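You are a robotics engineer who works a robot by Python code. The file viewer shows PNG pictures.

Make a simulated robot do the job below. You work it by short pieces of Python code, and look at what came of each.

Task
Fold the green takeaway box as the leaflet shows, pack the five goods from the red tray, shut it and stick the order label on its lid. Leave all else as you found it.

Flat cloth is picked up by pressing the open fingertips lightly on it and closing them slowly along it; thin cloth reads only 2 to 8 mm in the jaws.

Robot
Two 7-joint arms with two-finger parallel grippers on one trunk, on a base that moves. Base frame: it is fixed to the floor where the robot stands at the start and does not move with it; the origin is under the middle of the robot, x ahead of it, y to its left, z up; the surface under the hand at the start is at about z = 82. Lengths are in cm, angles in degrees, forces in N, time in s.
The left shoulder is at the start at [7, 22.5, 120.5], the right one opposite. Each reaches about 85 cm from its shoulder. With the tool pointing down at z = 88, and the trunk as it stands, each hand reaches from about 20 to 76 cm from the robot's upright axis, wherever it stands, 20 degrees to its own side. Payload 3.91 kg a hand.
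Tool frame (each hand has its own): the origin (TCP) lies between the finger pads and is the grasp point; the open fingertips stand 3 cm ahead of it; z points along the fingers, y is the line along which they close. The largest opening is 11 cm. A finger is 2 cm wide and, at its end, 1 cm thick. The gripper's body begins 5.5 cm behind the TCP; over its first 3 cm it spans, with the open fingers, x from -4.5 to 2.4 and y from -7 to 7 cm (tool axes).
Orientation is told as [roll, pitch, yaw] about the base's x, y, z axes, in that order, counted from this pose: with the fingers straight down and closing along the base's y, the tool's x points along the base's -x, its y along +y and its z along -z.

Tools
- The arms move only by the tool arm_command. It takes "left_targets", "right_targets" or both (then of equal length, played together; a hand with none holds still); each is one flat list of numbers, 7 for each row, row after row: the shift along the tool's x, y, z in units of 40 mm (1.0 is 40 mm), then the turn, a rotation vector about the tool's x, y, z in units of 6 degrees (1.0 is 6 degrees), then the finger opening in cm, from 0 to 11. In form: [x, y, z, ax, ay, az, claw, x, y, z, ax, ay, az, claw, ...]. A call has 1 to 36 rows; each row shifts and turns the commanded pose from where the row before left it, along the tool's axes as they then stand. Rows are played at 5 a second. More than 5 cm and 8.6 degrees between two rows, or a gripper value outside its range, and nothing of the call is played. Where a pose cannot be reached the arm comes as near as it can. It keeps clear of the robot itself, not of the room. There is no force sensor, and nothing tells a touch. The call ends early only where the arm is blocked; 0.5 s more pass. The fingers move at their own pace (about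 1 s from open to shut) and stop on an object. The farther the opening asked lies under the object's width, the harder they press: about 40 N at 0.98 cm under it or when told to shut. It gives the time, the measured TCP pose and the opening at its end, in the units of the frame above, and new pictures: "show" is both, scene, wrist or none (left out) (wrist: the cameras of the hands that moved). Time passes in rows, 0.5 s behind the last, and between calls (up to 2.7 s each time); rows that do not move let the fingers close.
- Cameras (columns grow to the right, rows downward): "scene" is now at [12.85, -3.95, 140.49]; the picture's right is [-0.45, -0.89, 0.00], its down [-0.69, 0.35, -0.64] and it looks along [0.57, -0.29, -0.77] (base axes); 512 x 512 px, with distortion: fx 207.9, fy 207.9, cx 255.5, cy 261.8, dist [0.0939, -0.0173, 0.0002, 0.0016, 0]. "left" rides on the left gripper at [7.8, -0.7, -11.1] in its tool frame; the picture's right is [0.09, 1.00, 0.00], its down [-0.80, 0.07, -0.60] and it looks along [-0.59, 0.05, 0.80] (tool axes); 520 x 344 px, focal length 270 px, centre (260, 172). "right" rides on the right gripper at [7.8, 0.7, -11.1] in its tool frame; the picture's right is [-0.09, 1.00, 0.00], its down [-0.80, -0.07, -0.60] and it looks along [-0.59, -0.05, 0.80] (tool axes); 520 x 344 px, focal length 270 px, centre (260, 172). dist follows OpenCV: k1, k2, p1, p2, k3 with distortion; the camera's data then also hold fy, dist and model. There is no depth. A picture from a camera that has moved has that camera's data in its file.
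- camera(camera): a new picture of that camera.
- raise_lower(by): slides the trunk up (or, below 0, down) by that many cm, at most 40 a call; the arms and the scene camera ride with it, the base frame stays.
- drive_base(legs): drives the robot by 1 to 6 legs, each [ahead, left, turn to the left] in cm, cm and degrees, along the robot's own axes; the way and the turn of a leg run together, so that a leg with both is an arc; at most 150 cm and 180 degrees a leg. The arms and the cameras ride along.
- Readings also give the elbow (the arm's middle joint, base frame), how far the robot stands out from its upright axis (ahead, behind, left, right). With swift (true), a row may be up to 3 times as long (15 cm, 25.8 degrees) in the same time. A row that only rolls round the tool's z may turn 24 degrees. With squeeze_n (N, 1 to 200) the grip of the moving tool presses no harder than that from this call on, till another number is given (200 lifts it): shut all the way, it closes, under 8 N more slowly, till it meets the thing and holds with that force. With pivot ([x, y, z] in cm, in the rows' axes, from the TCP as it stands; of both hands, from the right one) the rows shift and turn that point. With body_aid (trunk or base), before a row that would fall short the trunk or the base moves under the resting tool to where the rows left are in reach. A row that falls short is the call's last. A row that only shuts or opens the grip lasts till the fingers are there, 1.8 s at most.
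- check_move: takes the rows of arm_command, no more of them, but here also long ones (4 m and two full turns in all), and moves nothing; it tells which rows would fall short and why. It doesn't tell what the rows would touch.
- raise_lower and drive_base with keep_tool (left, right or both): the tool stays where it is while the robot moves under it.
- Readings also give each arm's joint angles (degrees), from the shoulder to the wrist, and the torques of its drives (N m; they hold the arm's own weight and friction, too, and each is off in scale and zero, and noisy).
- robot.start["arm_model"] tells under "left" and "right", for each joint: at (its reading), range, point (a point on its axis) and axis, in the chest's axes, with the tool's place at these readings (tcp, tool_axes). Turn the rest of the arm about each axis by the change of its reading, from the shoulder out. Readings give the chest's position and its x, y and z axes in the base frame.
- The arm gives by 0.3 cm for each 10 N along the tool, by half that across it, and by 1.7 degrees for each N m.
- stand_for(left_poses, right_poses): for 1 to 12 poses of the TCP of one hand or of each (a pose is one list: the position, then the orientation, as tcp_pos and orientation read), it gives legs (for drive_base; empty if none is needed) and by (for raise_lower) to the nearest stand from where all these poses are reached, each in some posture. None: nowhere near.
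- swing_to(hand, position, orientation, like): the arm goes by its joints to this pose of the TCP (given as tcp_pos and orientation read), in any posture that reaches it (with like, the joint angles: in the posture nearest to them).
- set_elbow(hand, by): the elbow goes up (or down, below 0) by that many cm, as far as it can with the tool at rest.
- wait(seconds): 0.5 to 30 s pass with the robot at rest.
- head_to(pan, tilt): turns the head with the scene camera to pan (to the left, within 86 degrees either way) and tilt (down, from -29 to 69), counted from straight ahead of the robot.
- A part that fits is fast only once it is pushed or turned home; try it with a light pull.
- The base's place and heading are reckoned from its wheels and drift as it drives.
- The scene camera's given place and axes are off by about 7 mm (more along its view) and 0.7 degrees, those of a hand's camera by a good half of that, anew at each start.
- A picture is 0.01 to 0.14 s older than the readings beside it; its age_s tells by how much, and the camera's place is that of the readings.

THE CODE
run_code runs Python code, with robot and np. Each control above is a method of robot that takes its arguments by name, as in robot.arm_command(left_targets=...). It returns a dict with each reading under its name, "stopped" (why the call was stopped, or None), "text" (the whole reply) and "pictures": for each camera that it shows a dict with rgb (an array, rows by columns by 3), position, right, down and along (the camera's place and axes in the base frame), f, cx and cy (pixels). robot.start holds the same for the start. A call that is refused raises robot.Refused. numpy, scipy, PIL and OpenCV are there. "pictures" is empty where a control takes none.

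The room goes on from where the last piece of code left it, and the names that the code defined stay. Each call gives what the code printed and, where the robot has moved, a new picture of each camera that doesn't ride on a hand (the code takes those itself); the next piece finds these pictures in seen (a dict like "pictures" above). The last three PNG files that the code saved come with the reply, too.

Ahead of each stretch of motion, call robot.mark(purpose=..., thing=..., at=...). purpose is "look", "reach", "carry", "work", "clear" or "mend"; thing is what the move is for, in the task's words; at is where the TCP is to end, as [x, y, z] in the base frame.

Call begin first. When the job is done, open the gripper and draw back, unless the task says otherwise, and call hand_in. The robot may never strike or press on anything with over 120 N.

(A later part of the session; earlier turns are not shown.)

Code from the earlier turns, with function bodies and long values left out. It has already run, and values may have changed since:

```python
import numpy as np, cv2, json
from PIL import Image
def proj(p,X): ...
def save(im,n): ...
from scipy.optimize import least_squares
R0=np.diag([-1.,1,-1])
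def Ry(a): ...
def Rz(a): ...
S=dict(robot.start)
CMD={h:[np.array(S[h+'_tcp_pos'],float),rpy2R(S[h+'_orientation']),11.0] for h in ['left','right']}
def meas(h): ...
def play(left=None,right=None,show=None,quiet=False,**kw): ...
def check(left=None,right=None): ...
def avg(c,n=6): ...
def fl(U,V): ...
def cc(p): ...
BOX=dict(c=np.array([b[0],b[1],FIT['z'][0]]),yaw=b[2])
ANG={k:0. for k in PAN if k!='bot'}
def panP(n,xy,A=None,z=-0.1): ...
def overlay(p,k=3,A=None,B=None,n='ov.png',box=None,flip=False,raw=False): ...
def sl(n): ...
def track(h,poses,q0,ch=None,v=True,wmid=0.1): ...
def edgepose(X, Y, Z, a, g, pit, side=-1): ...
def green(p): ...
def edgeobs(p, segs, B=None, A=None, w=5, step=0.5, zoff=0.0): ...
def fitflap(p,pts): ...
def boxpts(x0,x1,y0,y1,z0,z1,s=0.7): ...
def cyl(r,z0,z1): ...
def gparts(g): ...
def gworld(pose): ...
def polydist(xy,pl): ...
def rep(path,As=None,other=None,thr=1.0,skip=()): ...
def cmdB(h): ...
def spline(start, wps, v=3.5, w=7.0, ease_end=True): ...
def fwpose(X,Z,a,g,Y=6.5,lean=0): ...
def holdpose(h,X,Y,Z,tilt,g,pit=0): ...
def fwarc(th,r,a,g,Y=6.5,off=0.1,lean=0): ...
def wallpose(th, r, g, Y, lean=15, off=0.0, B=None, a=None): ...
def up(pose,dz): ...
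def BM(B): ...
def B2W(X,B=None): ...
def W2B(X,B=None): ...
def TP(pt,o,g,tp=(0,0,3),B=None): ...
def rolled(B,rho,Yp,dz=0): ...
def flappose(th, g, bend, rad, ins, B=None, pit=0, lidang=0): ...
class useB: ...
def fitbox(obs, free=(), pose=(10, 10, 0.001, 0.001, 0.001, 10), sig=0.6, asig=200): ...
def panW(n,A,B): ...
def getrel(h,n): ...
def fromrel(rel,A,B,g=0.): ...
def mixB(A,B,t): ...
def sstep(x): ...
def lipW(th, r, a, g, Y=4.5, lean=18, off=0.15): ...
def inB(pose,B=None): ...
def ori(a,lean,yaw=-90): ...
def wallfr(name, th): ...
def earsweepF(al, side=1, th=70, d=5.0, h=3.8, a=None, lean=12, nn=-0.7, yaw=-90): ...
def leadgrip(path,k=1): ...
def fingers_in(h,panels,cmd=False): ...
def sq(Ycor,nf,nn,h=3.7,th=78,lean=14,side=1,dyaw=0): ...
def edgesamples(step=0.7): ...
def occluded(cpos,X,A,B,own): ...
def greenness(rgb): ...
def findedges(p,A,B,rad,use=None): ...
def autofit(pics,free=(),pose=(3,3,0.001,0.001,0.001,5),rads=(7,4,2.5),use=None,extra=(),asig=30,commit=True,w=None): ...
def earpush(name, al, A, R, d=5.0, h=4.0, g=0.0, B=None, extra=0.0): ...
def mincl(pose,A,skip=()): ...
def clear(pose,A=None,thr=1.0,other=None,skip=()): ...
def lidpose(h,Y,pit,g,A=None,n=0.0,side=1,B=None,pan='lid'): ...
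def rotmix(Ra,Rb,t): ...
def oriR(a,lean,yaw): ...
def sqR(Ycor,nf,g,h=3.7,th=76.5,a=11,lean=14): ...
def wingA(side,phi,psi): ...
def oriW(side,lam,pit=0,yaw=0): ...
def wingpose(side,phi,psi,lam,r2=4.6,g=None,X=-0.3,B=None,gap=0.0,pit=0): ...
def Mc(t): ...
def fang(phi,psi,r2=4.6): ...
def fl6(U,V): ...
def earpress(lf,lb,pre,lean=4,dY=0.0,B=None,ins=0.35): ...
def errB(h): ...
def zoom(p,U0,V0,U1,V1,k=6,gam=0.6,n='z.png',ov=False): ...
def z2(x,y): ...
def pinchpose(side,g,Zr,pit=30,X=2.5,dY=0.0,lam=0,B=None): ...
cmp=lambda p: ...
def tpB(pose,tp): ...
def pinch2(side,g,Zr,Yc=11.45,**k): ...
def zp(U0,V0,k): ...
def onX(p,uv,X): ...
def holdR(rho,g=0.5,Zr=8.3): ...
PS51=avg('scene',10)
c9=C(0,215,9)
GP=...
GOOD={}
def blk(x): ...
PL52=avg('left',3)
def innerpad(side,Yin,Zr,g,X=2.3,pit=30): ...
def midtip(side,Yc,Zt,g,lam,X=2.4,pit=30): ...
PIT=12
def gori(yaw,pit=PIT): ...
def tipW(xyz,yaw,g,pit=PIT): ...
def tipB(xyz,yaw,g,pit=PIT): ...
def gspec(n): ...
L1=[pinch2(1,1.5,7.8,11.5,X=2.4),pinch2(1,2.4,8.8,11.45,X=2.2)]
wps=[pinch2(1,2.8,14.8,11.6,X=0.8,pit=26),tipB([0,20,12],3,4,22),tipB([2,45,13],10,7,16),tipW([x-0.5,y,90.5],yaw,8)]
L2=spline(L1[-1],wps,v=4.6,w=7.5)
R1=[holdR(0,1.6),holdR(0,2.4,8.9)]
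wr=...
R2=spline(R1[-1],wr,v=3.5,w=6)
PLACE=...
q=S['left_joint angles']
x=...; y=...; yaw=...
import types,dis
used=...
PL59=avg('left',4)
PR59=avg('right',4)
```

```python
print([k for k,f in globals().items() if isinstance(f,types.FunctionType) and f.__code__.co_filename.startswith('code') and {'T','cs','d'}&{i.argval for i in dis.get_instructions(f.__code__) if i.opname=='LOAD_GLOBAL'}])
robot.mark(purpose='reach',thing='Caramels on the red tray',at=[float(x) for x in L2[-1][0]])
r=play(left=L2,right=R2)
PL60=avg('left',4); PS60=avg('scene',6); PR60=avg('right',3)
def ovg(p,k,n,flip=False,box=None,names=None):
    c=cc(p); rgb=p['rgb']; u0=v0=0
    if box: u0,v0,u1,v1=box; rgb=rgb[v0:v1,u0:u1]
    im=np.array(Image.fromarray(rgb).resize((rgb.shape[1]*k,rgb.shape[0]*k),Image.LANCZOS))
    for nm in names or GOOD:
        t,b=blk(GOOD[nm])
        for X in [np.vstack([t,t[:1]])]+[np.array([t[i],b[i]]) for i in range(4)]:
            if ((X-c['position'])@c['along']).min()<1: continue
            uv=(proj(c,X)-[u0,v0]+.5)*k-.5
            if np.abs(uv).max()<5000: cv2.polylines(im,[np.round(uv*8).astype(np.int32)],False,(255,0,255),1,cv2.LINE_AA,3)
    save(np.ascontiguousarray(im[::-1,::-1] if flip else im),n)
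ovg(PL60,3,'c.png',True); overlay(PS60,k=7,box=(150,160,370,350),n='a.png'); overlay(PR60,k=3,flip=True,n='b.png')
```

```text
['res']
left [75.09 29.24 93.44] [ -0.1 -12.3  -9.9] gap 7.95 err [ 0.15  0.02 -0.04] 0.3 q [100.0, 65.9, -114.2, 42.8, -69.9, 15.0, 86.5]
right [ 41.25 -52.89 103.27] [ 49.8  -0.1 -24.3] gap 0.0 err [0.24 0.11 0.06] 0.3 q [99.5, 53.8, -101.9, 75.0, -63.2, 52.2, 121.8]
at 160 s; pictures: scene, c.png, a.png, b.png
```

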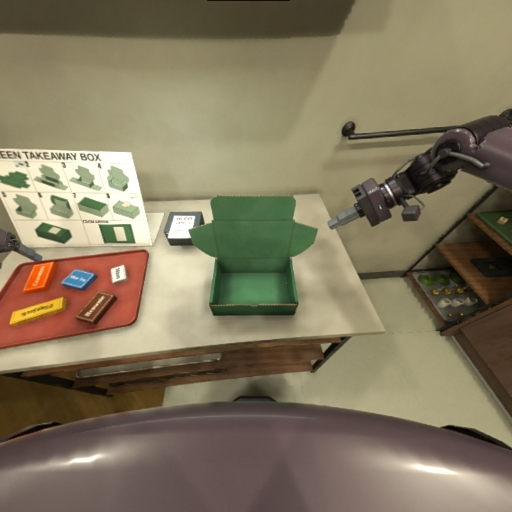

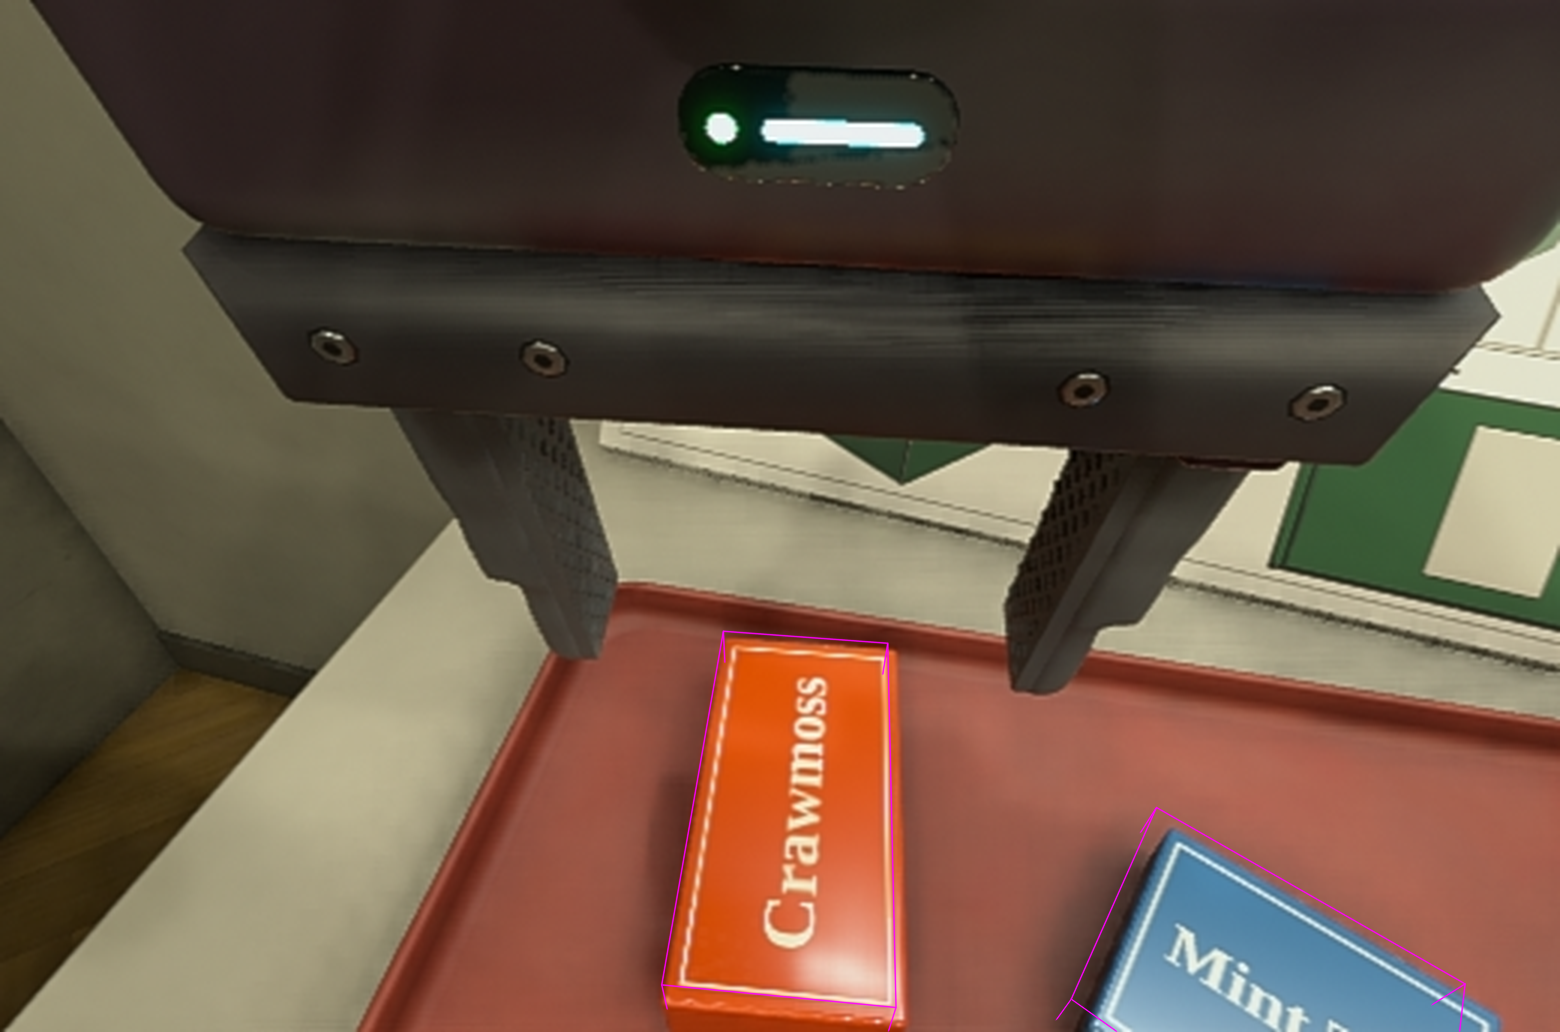

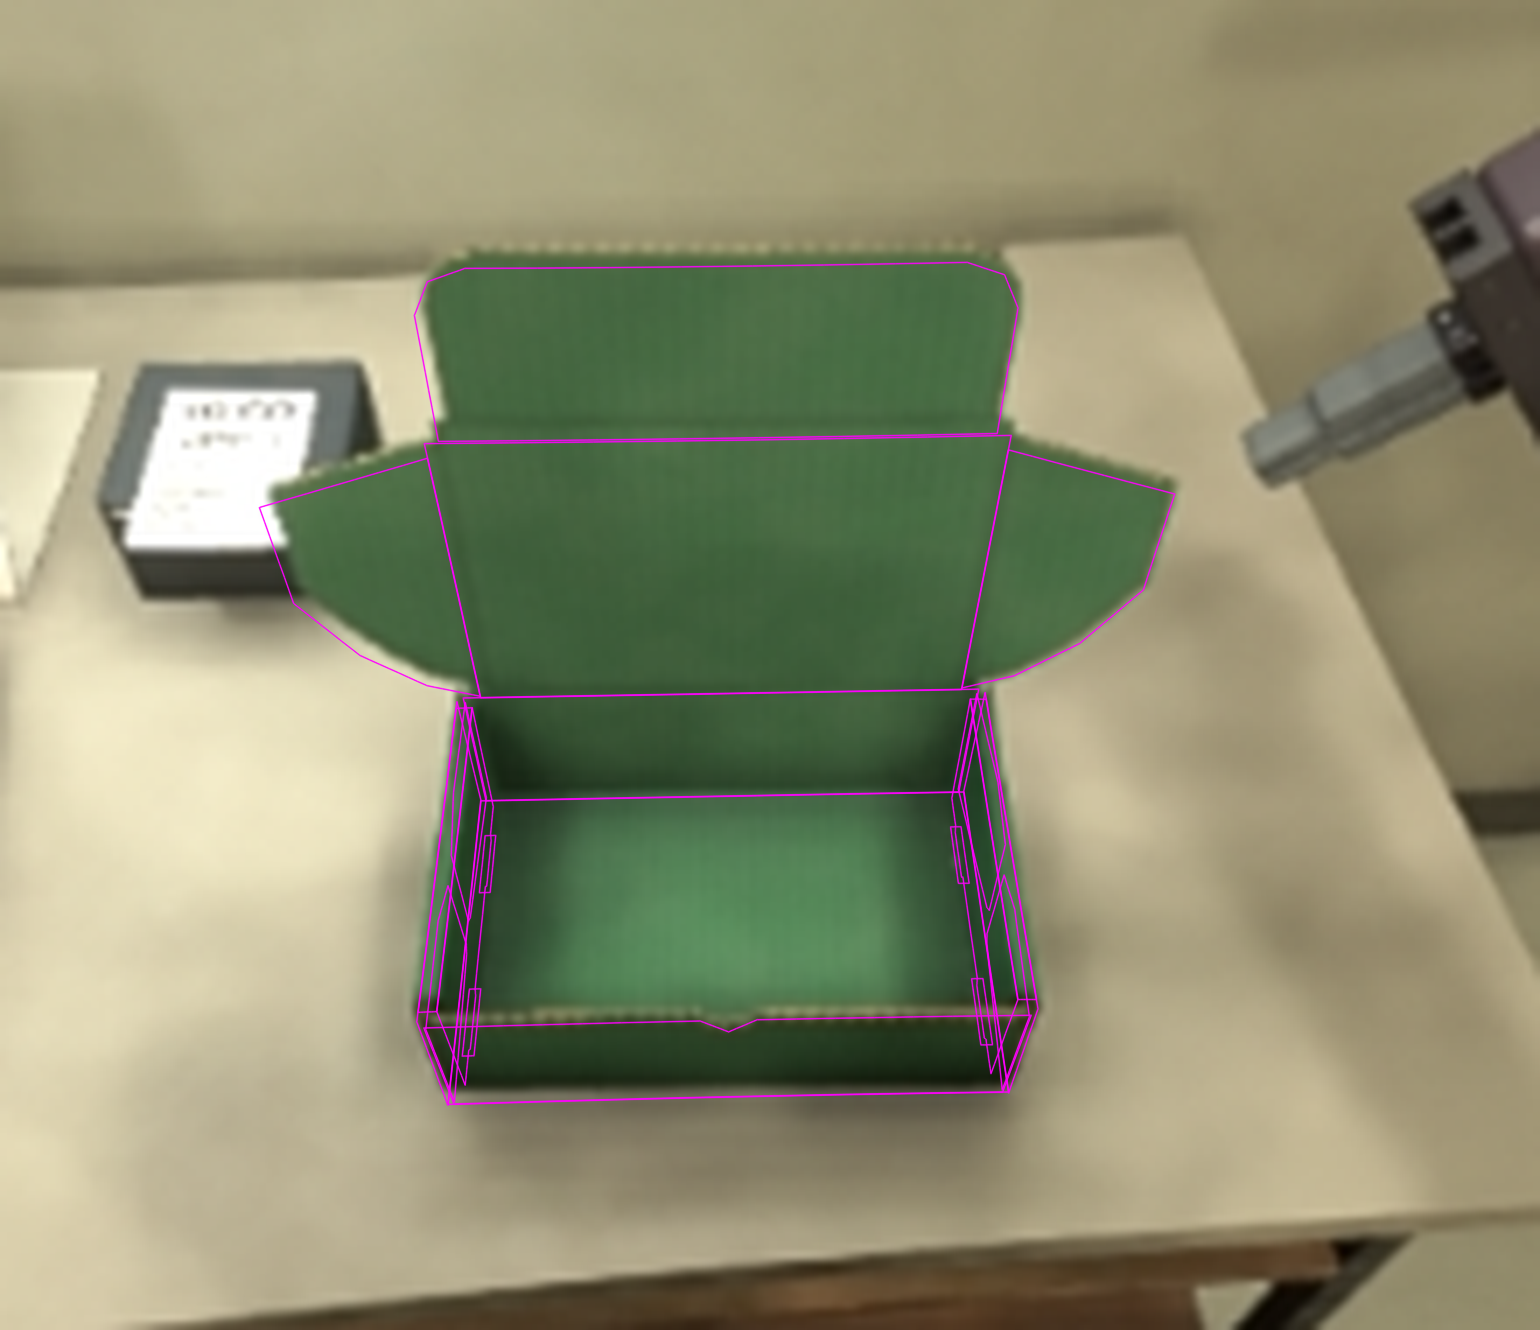

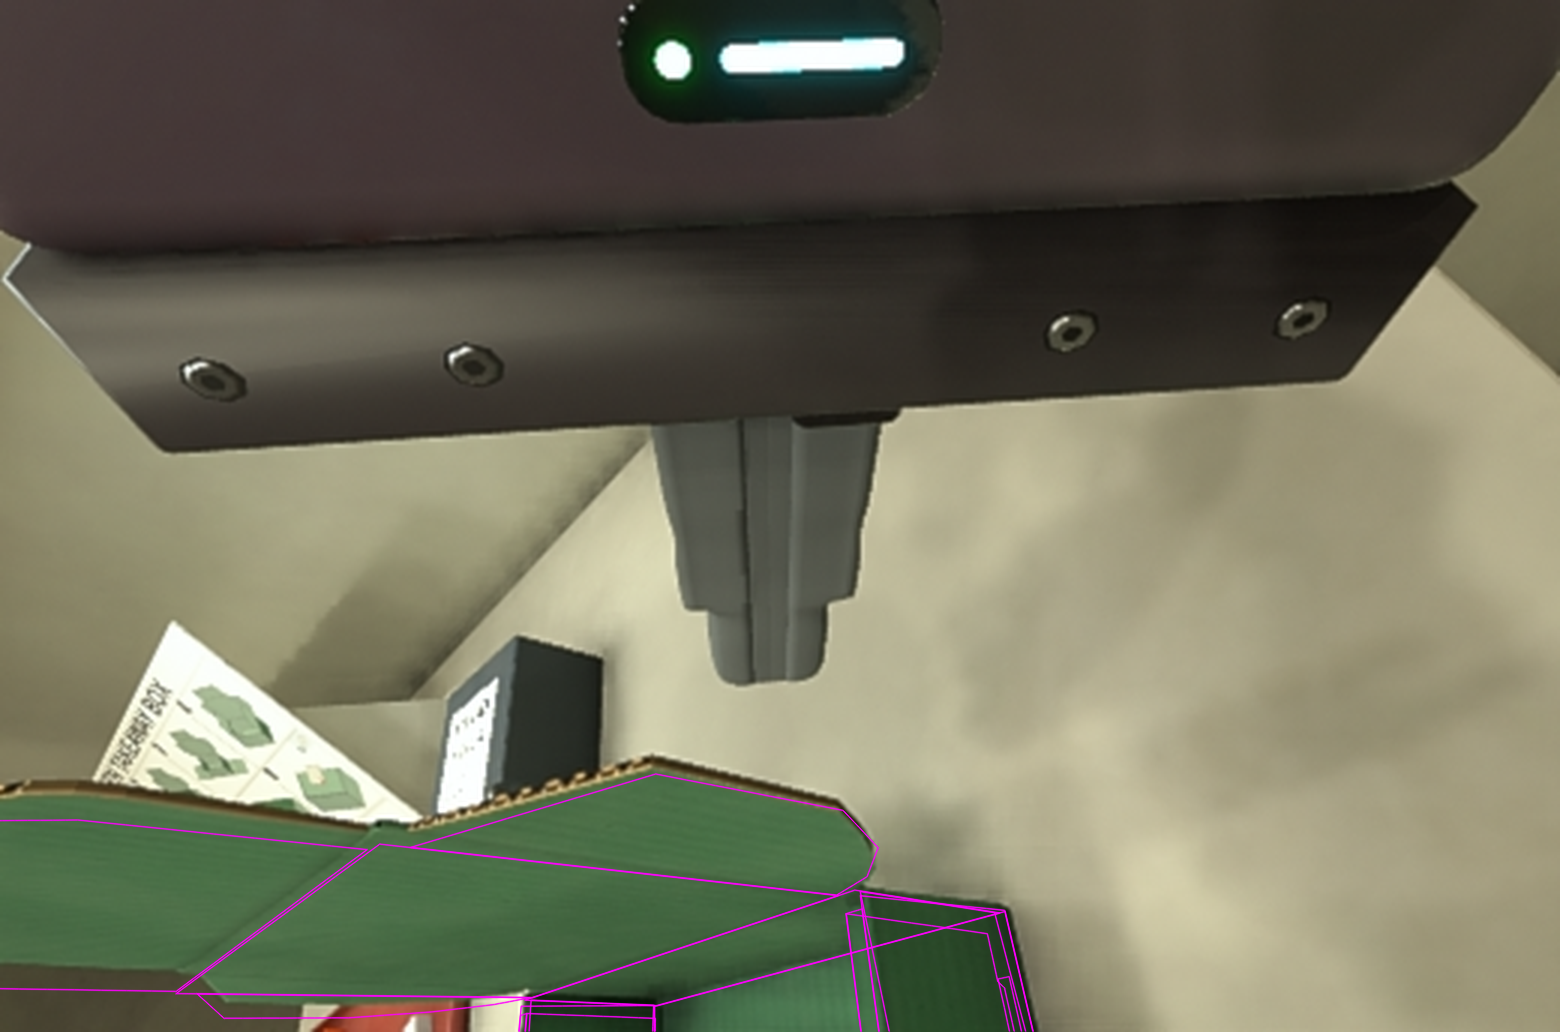

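```python
GOBS={n:[(PS51,'t',i,c9(*u),0.5) for i,u in enumerate(v['top'])]+[(PS51,'b',i,c9(*u),0.5) for i,u in v['bot'].items()] for n,v in GP.items()}
GOBS['Caramels']+=[(PL60,'t',i,fl(*u),0.8) for i,u in enumerate([(667,992),(907,1015),(897,650),(725,638)])]
GOBS['Mint tea']+=[(PL60,'t',3,fl(1172,828),0.8),(PL60,'t',2,fl(1500,1020),1.0)]
GOBS['Brownie']+=[(PL52,'t',2,fl(88,270),1.0),(PL52,'b',2,fl(52,352),1.0)]
Z0=[82.4]
def blk(x,z0=None):
    cx,cy,yaw,L,W,H=x; loc=np.array([[-L/2,W/2],[-L/2,-W/2],[L/2,-W/2],[L/2,W/2]]); Q=np.c_[loc,np.zeros(4)]@Rz(yaw).T+[cx,cy,Z0[0] if z0 is None else z0]
    return Q+[0,0,H],Q
def fitgoods(zs=0.3):
    N=list(GOBS); x0=np.r_[np.concatenate([GOOD[n] for n in N]),Z0[0],0,0]; CC={}
    for n in N:
        for o in GOBS[n]: CC[id(o[0])]=CC.get(id(o[0])) or cc(o[0])
    def res(x):
        r=[]
        for j,n in enumerate(N):
            t,b=blk(x[6*j:6*j+6],x[-3])
            for p,k,i,uv,s in GOBS[n]:
                r.append((proj(CC[id(p)],(t if k=='t' else b)[i])-uv+(x[-2:] if p['cam']=='scene' else 0))/s)
        return np.r_[np.ravel(r),(x[-3]-82.4)/zs,x[-2:]/1.0]
    so=least_squares(res,x0,loss='soft_l1',f_scale=1.5); sd=np.sqrt(np.diag(np.linalg.inv(so.jac.T@so.jac)))
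    Z0[0]=so.x[-3]
    for j,n in enumerate(N): GOOD[n]=so.x[6*j:6*j+6]; print(n,GOOD[n].round(2))
    print('z0,bias',so.x[-3:].round(2),sd[-3:].round(2),'maxres',np.abs(so.fun).max().round(1))
fitgoods()
ovg(PL60,3,'c.png',True); ovg(PL52,3,'b.png',True)
```

```text
Caramels [75.79 28.97 -9.81  9.78  5.11  1.48]
Mint tea [ 69.85  19.03 -43.23   5.44   6.92   1.33]
Mints [67.    8.57  0.58  6.22  3.89  0.98]
Brownie [ 57.15  14.62 -41.2    8.41   5.39   1.83]
Flapjack [62.85 28.16 -2.97  3.75 11.13  1.32]
z0,bias [82.55 -0.31 -0.56] [0.16 0.48 0.18] maxres 2.1
at 160 s; pictures: c.png, b.png
```

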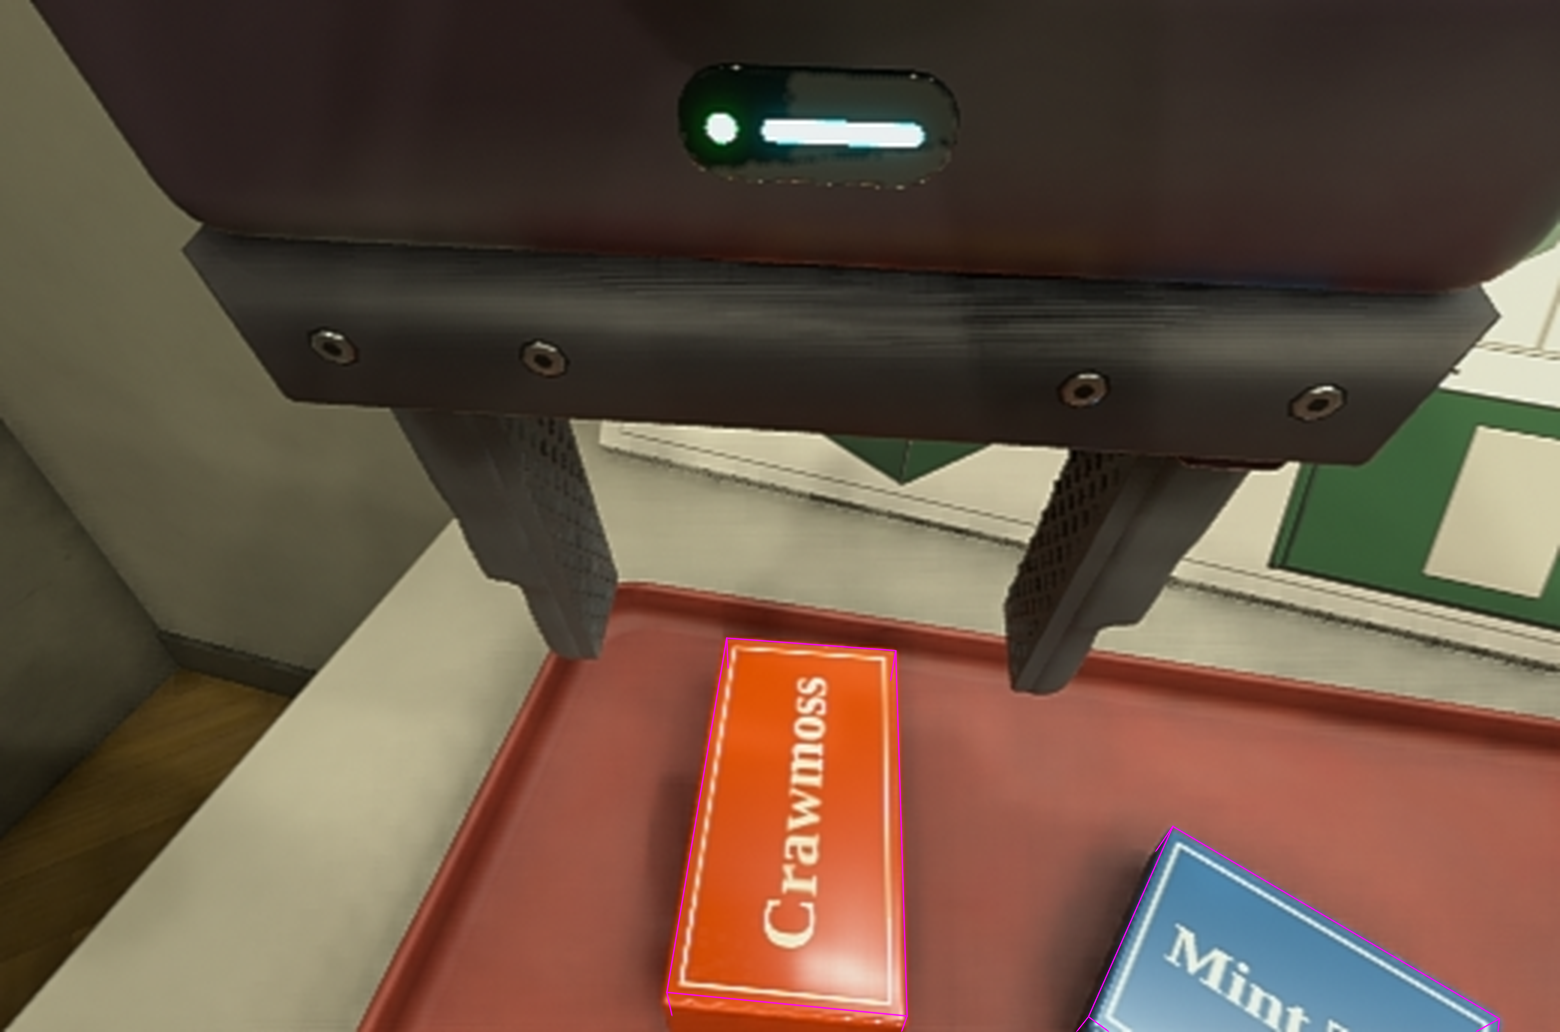

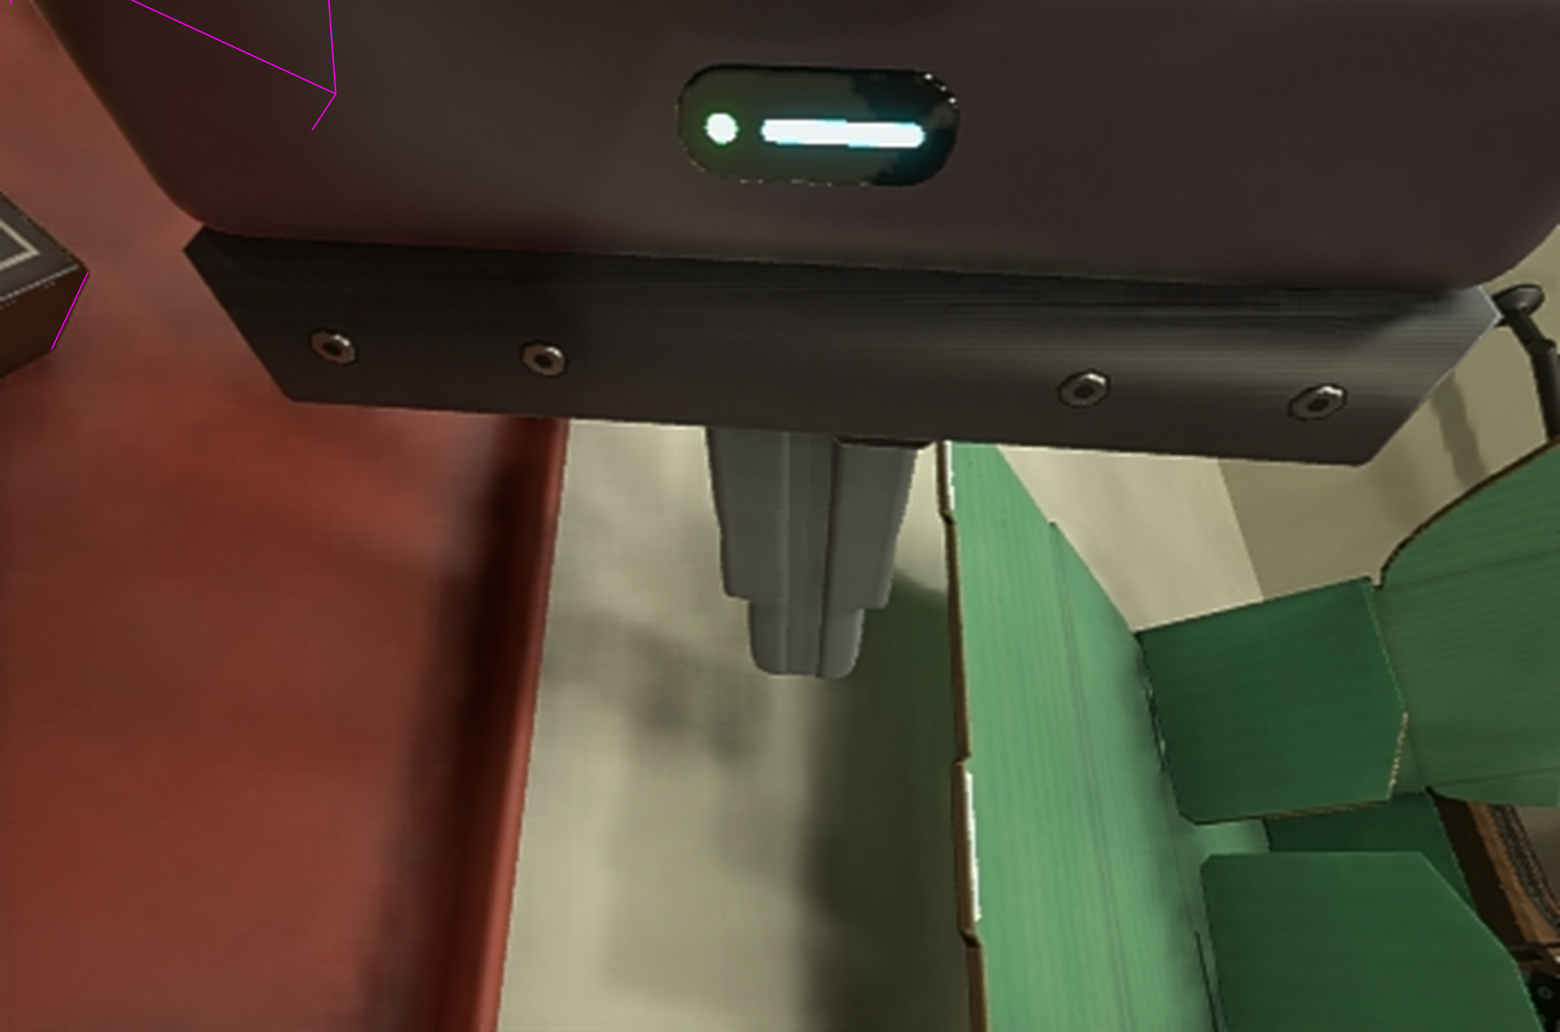

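```python
autofit([PS60,PR60],free=['bw','lid','fw'],asig=3,pose=(1,1,0.02,0.05,0.05,2),rads=(5,3,2.5))
BOX.update(roll=0.,pitch=0.); BOX['c'][2]=82.25; print(BOX)
ZT=82.98
def descend(n,op=2.0):
    x,y,yaw,W,H=gspec(n); return spline(CMD['left'],[tipW([x,y,ZT+2.6],yaw,W+op),tipW([x,y,ZT],yaw,W+op-0.3)],v=3.2,w=7)
def carry(n,start,Yp,Zb,Xp=0.0):
    x,y,yaw,W,H=gspec(n); g=start[2]; s=W2B([x,y,ZT]); y0=yaw-BOX['yaw']; Zt=Zb+ZT-Z0[0]
    f=lambda t:y0+(-90-y0)*t
    ym=(s[1]-6+19)/2
    wps=[tipB([s[0]-0.1,s[1]-0.5,s[2]+3.2],f(0.02),g),tipB([0.7*s[0]-1,s[1]-7,7.5],f(0.2),g),tipB([0.3*s[0]-1.5,ym,10.2],f(0.58),g),tipB([-1.2,18,10.6],f(0.95),g),tipB([Xp-0.3,max(Yp+2.0,3.5),9.8],f(1),g),tipB([Xp,Yp+0.15,Zt+3.0],-90,g),tipB([Xp,Yp,Zt],-90,g)]
    return spline(start,wps,v=4.5,w=7.8)
n='Caramels'; D=descend(n); W=gspec(n)[3]
G=[[D[-1][0],D[-1][1],W-0.5]]
Cp=carry(n,G[0],-3.3,0.05); print(len(D),len(Cp)); rep(Cp,thr=1.2,other=CMD['right'])
for p in Cp: print(tpB(p,(0,0,3.05)).round(1),end=' ')
r=check(left=D+G+Cp)
if 'every row' in r['text']:
    robot.mark(purpose='reach',thing='Crawmoss packet on the red tray',at=[float(x) for x in D[-1][0]])
    play(left=D+G,squeeze_n=200)
    PL61=avg('left',3); ovg(PL61,3,'c.png',True)
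```

```text
shift [ 0.47 -0.02  0.02 -0.02 -0.01 -1.06] sd [0.04 0.04 0.04 0.06 0.05 0.14] {'bw': (90.1, 0.5), 'lid': (-1.8, 0.7), 'fw': (83.6, 0.8)} med res 0.33 {'s:dL': 21, 's:dR': 27, 's:bot': 23, 's:fw': 51, 's:eFR': 8, 's:oL': 3, 's:oR': 2, 's:eFL': 8, 's:sR': 22, 's:sL': 22, 's:lid': 7, 's:tuck': 43, 'r:dL': 7, 'r:dR': 18, 'r:eBR': 4, 'r:bot': 5, 'r:bw': 5, 'r:oR': 16, 'r:sL': 1, 'r:lid': 7, 'r:iL': 1, 'r:tuck': 2}
{'yaw': np.float64(-25.618493000634665), 'roll': 0.0, 'c': array([ 42.4 , -28.  ,  82.25]), 'pitch': 0.0}
4 22
  0 f+/tray 1.6, f-/tray 1.6
  18 body/lid 1.1
  19 body/lid 0.8
  20 body/lid 0.7
  21 f+/bot 0.3, f-/bot 0.3, body/bw 0.9, body/lid 0.6, f+/table 0.5, f-/table 0.5
[ 5.4 65.4  3.7] [ 4.7 63.8  5.6] [ 3.6 61.   6.8] [ 2.7 58.2  7.7] [ 2.1 55.1  8.4] [ 1.5 51.8  9. ] [ 1.1 48.3  9.5] [ 0.6 44.6  9.9] [ 0.3 41.  10.1] [-0.  37.3 10.3] [-0.3 33.5 10.4] [-0.6 29.6 10.5] [-0.9 25.7 10.5] [-1.1 21.7 10.6] [-1.2 17.7 10.6] [-1.  13.5 10.5] [-0.7  9.2 10.3] [-0.4  5.2 10. ] [-0.2  1.6  9.1] [-0.  -2.   6.1] [ 0.  -3.2  2.4] [ 0.  -3.3  0.5] every row is in reach
left [75.26 29.16 85.74] [ -0.4 -12.4  -9.8] gap 5.02 err [ 0.1   0.08 -0.22] 0.6 q [86.4, 63.0, -111.5, 38.9, -59.3, 18.8, 89.6]
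right [ 41.27 -52.87 103.27] [ 49.8  -0.1 -24.3] gap 0.0 err [0.26 0.13 0.06] 0.3 q [99.5, 53.7, -101.9, 74.9, -63.2, 52.2, 121.8]
at 163 s; pictures: scene, c.png
```

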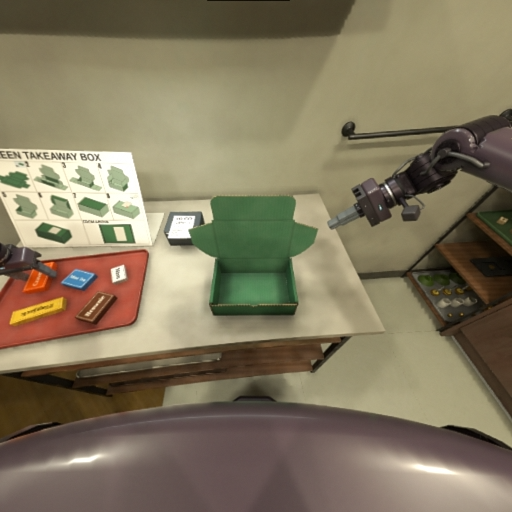

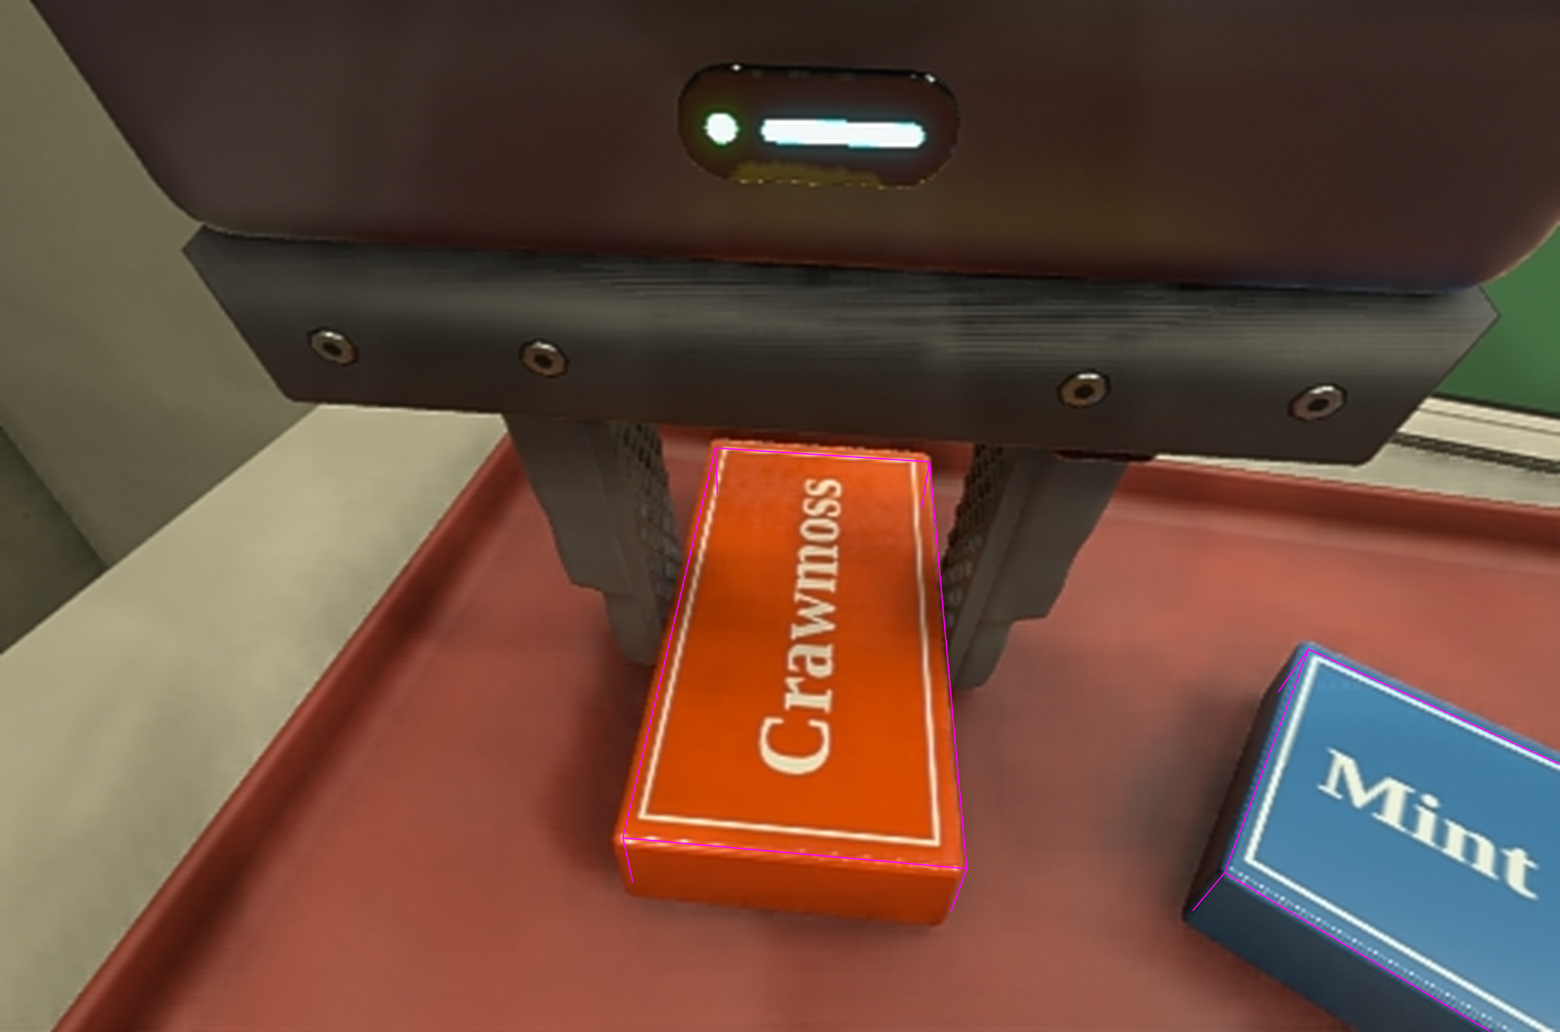

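```python
GOBS['Caramels']+=[(PL61,'t',i,fl(*u),0.8) for i,u in enumerate([(614,838),(966,868),(930,455),(713,440)])]+[(PL61,'b',0,fl(627,895),0.8),(PL61,'b',1,fl(946,927),0.8)]
GOBS['Mint tea']+=[(PL61,'t',3,fl(1305,642),0.8),(PL61,'t',0,fl(1222,868),0.8),(PL61,'b',0,fl(1182,915),0.8)]
fitgoods()
print('tip z',tpB(meas('left'),(0,0,3.05))[2]+82.25)
Cp=carry('Caramels',CMD['left'],-3.3,0.0,Xp=-0.7); rep(Cp,thr=1.0,other=CMD['right'])
robot.mark(purpose='carry',thing='Crawmoss packet',at=[float(x) for x in Cp[-1][0]])
r=play(left=Cp); print(errB('left'),tpB(meas('left'),(0,0,3.05)))
PL62=avg('left',3); PS62=avg('scene',4); overlay(PL62,k=3,flip=True,n='c.png'); overlay(PS62,k=7,box=(150,160,370,350),n='a.png')
```

```text
Caramels [ 75.64  29.03 -10.01   9.77   5.1    1.84]
Mint tea [ 69.84  19.14 -43.33   5.46   6.94   1.56]
Mints [67.09  8.73  0.63  6.23  3.89  0.98]
Brownie [ 57.2   14.69 -41.42   8.49   5.51   1.88]
Flapjack [62.94 28.32 -2.96  3.75 11.13  1.32]
z0,bias [82.47  0.15 -0.66] [0.11 0.39 0.15] maxres 2.4
tip z 82.76122214356496
  0 f+/tray 1.6, f-/tray 1.6
  21 f+/bot 0.3, f-/bot 0.3, f+/table 0.5, f-/table 0.5
left [ 40.72 -30.27  85.98] [   0.3  -12.1 -115.4] gap 5.02 err [ 0.11 -0.17  0.23] 0.4 q [92.6, 15.8, -109.9, 91.9, -58.8, 4.1, 77.4]
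right [ 41.19 -53.24 103.23] [ 50.   -0.1 -24.3] gap 0.0 err [ 0.18 -0.24  0.02] 0.3 q [99.6, 53.8, -101.8, 75.0, -63.3, 52.1, 121.9]
[ 0.17 -0.1   0.23] [-0.51 -3.41  0.75]
at 168 s; pictures: scene, c.png, a.png
```

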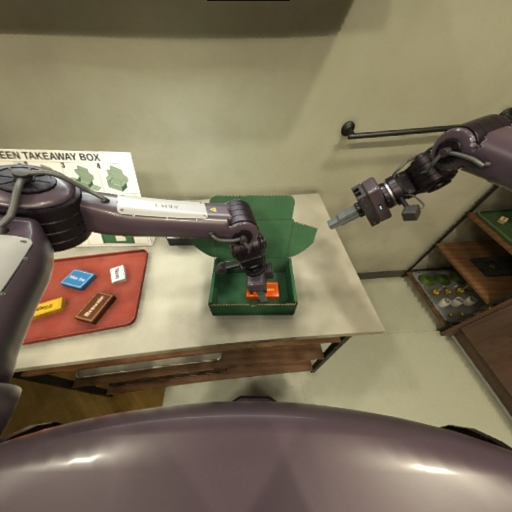

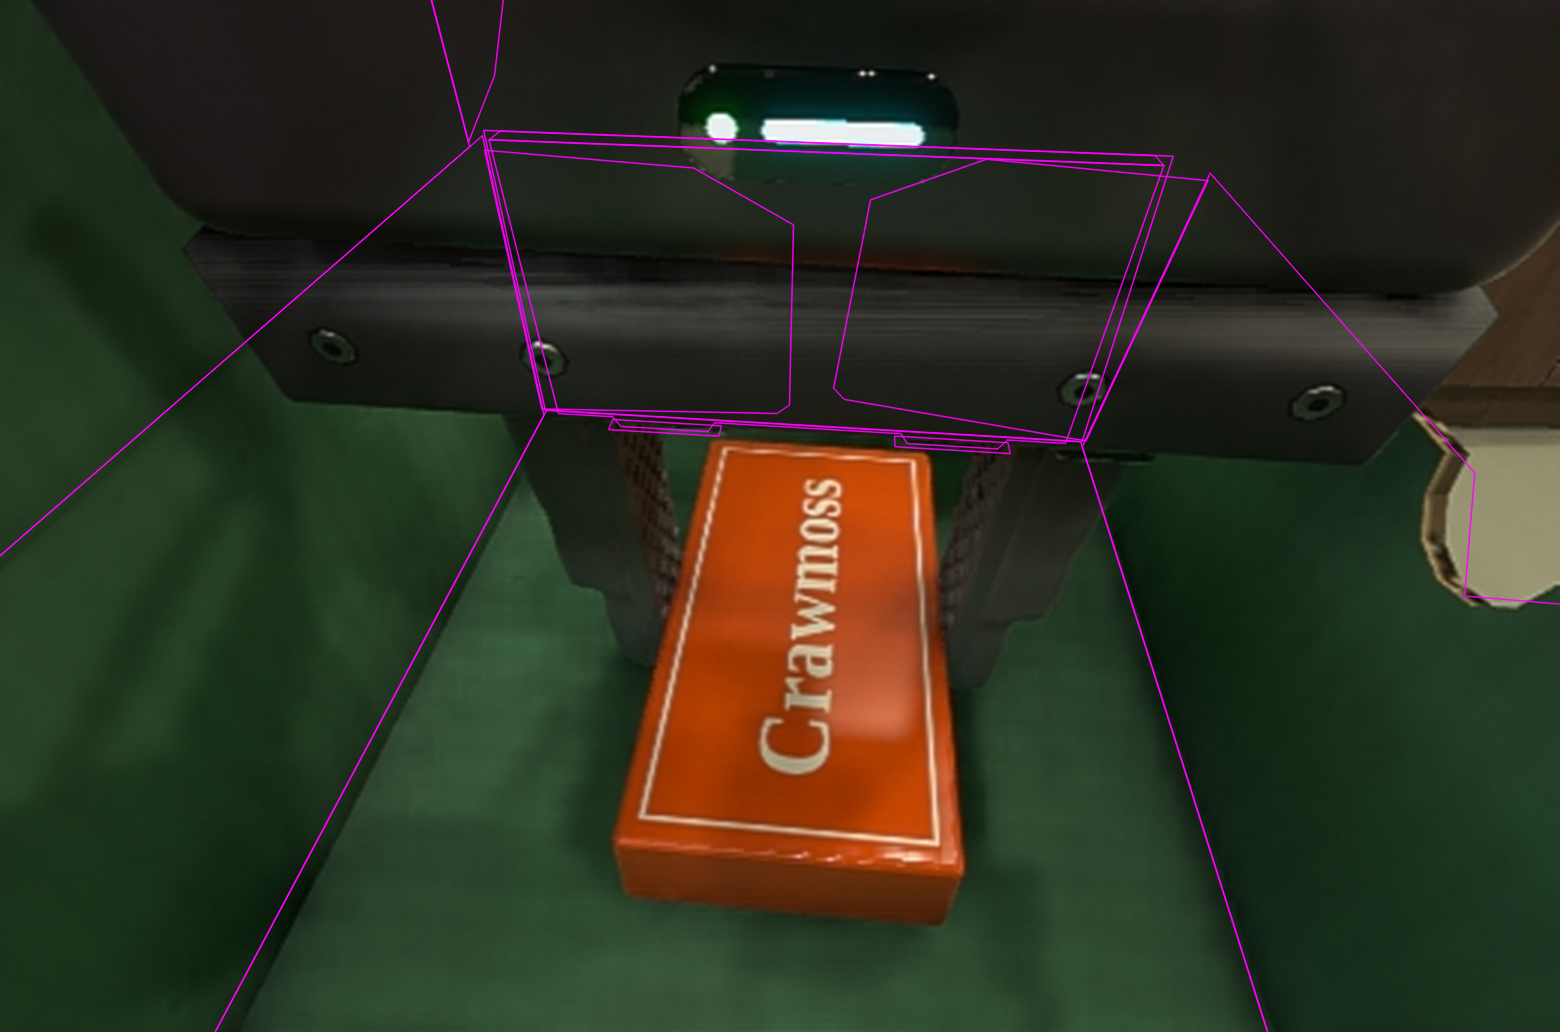

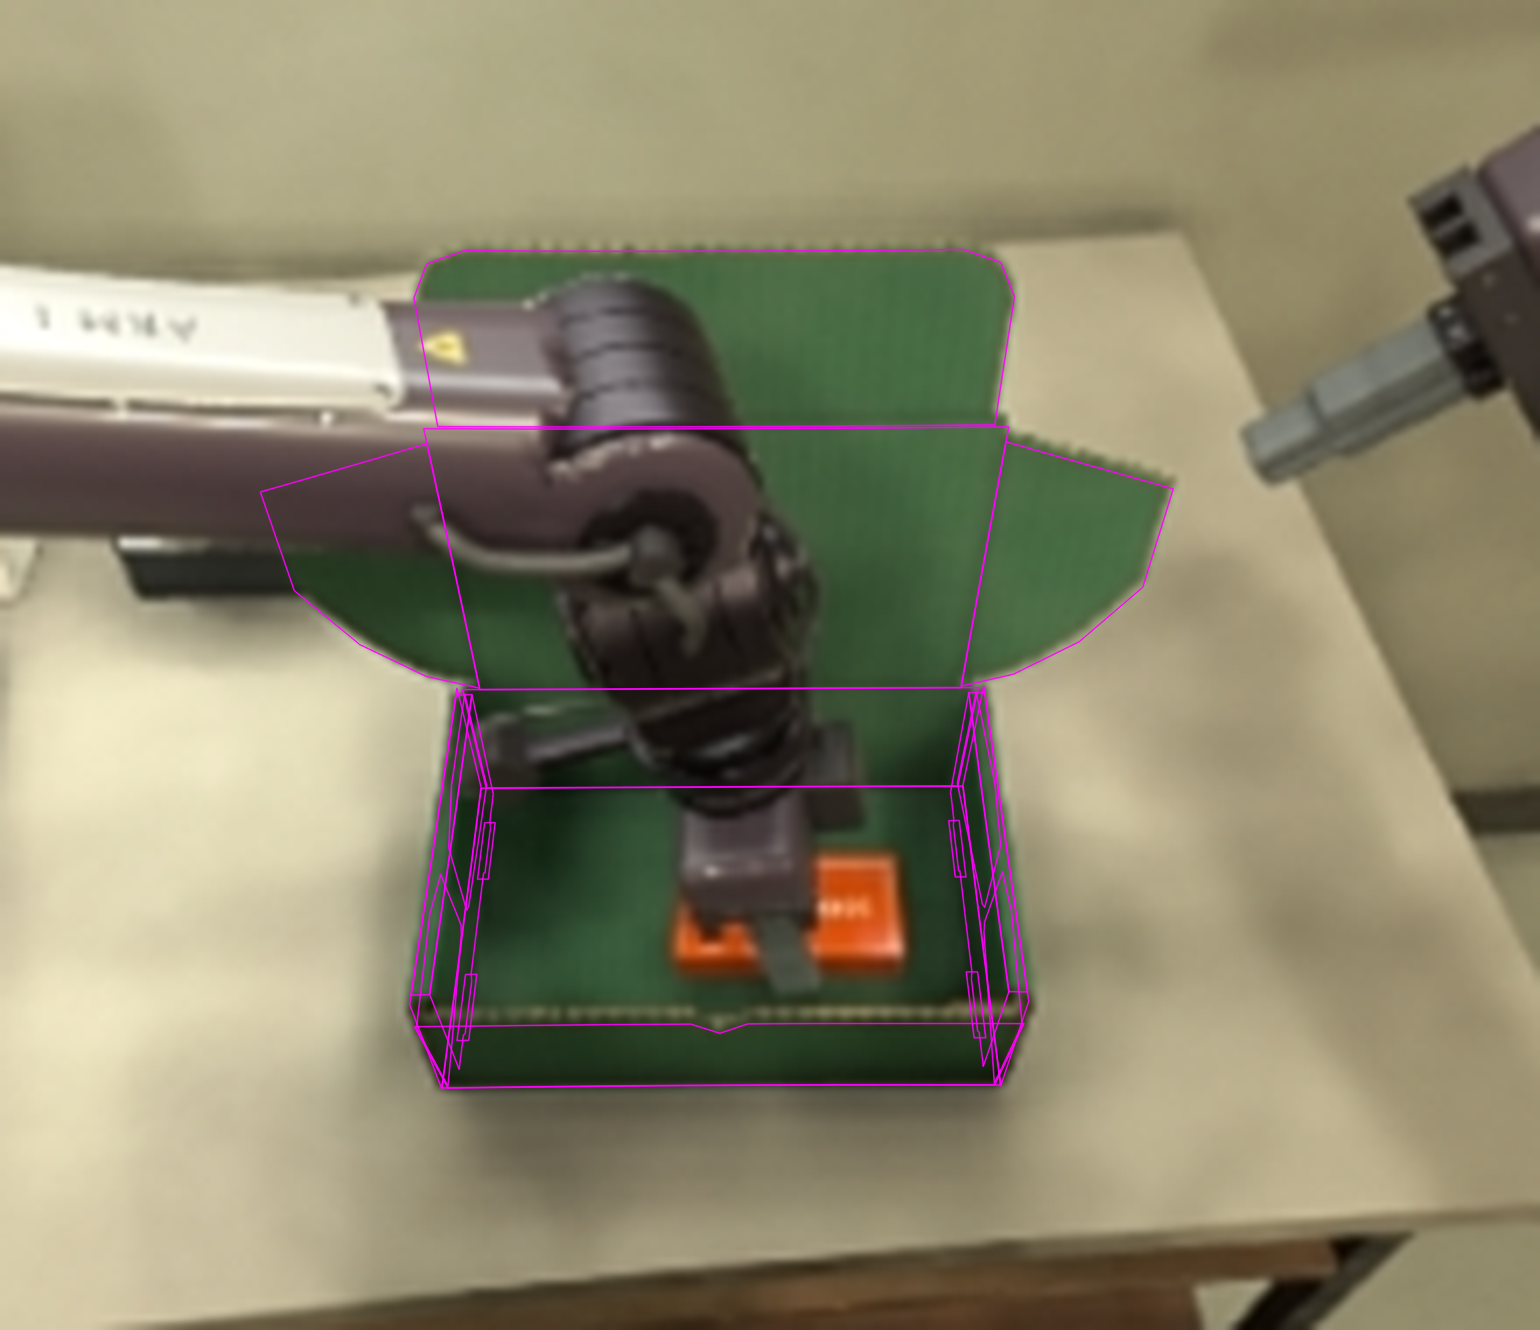

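```python
def release(dz=-0.2,op=1.5):
    a=CMD['left']; g=S['left_finger_gap']+op; p=a[0]+[0,0,dz]
    return [[p,a[1],a[2]],[p,a[1],g]]
def fetch(n,start,op=2.0,hover=None):
    x,y,yaw,W,H=gspec(n); s=W2B([x,y,ZT]); y0=yaw-BOX['yaw']; f=lambda t:y0+(-90-y0)*t; t0=tpB(start,(0,0,3.05)); g0=start[2]; g=W+op
    ym=(s[1]-6+19)/2
    wps=[tipB([t0[0],t0[1]+0.2,t0[2]+3],-90,g0),tipB([t0[0]-0.2,max(t0[1]+1.5,3),9.3],-90,g0),tipB([-1.2,18,10.2],f(0.95),g0),tipB([0.3*s[0]-1.5,ym,9.8],f(0.55),(g0+g)/2),tipB([0.85*s[0]-0.5,s[1]-5,7.5],f(0.14),g)]
    if hover: wps+=[tipB([s[0]-0.3,s[1]-0.3,hover],f(0),g)]
    else: wps+=[tipB([s[0],s[1]-0.2,s[2]+3.2],f(0.0),g),tipW([x,y,ZT],yaw,g-0.2)]
    out=spline(start,wps,v=4.6,w=8.0)
    return out if hover else out+[[out[-1][0],out[-1][1],W-0.5]]
Rl=release(); F=fetch('Mint tea',Rl[-1]); print(len(F)); rep(F,thr=1.0)
for p in F[-7:]: print(tpB(p,(0,0,3.05)).round(1),round(p[2],1),end=' ')
r=check(left=Rl+F)
if 'every row' in r['text']:
    robot.mark(purpose='clear',thing='Crawmoss packet',at=[float(x) for x in Rl[-1][0]]); play(left=Rl,quiet=True)
    robot.mark(purpose='reach',thing='Mint tea packet on the red tray',at=[float(x) for x in F[-1][0]]); play(left=F)
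    PL63=avg('left',3); ovg(PL63,3,'c.png',True); PS63=avg('scene',4); overlay(PS63,k=7,box=(150,160,370,350),n='a.png',raw=True)
```

```text
18
  15 f+/tray 0.7, f-/tray 0.7
  16 f+/table 0.7, f-/table 0.7, f+/tray 0.0, f-/tray 0.0
  17 f+/table 0.7, f-/table 0.7, f+/tray 0.0, f-/tray 0.0
[ 1.  40.4  9.3] 8.4 [ 2.  44.4  8.7] 8.7 [ 2.9 48.2  7.8] 8.9 [ 3.9 52.3  6.1] 8.9 [ 4.4 54.3  2.8] 8.9 [ 4.4 54.4  0.7] 8.7 [ 4.4 54.4  0.7] 6.4 every row is in reach
left [69.65 19.52 86.09] [  0.  -12.4 -43.2] gap 6.8 err [ 0.27 -0.05  0.13] 0.4 q [95.6, 72.6, -115.9, 69.4, -59.0, 12.5, 73.0]
right [ 41.21 -52.83 103.24] [ 49.8  -0.1 -24.3] gap 0.0 err [0.2  0.17 0.03] 0.3 q [99.6, 53.7, -101.9, 74.8, -63.2, 52.3, 121.8]
at 174 s; pictures: scene, c.png, a.png
```

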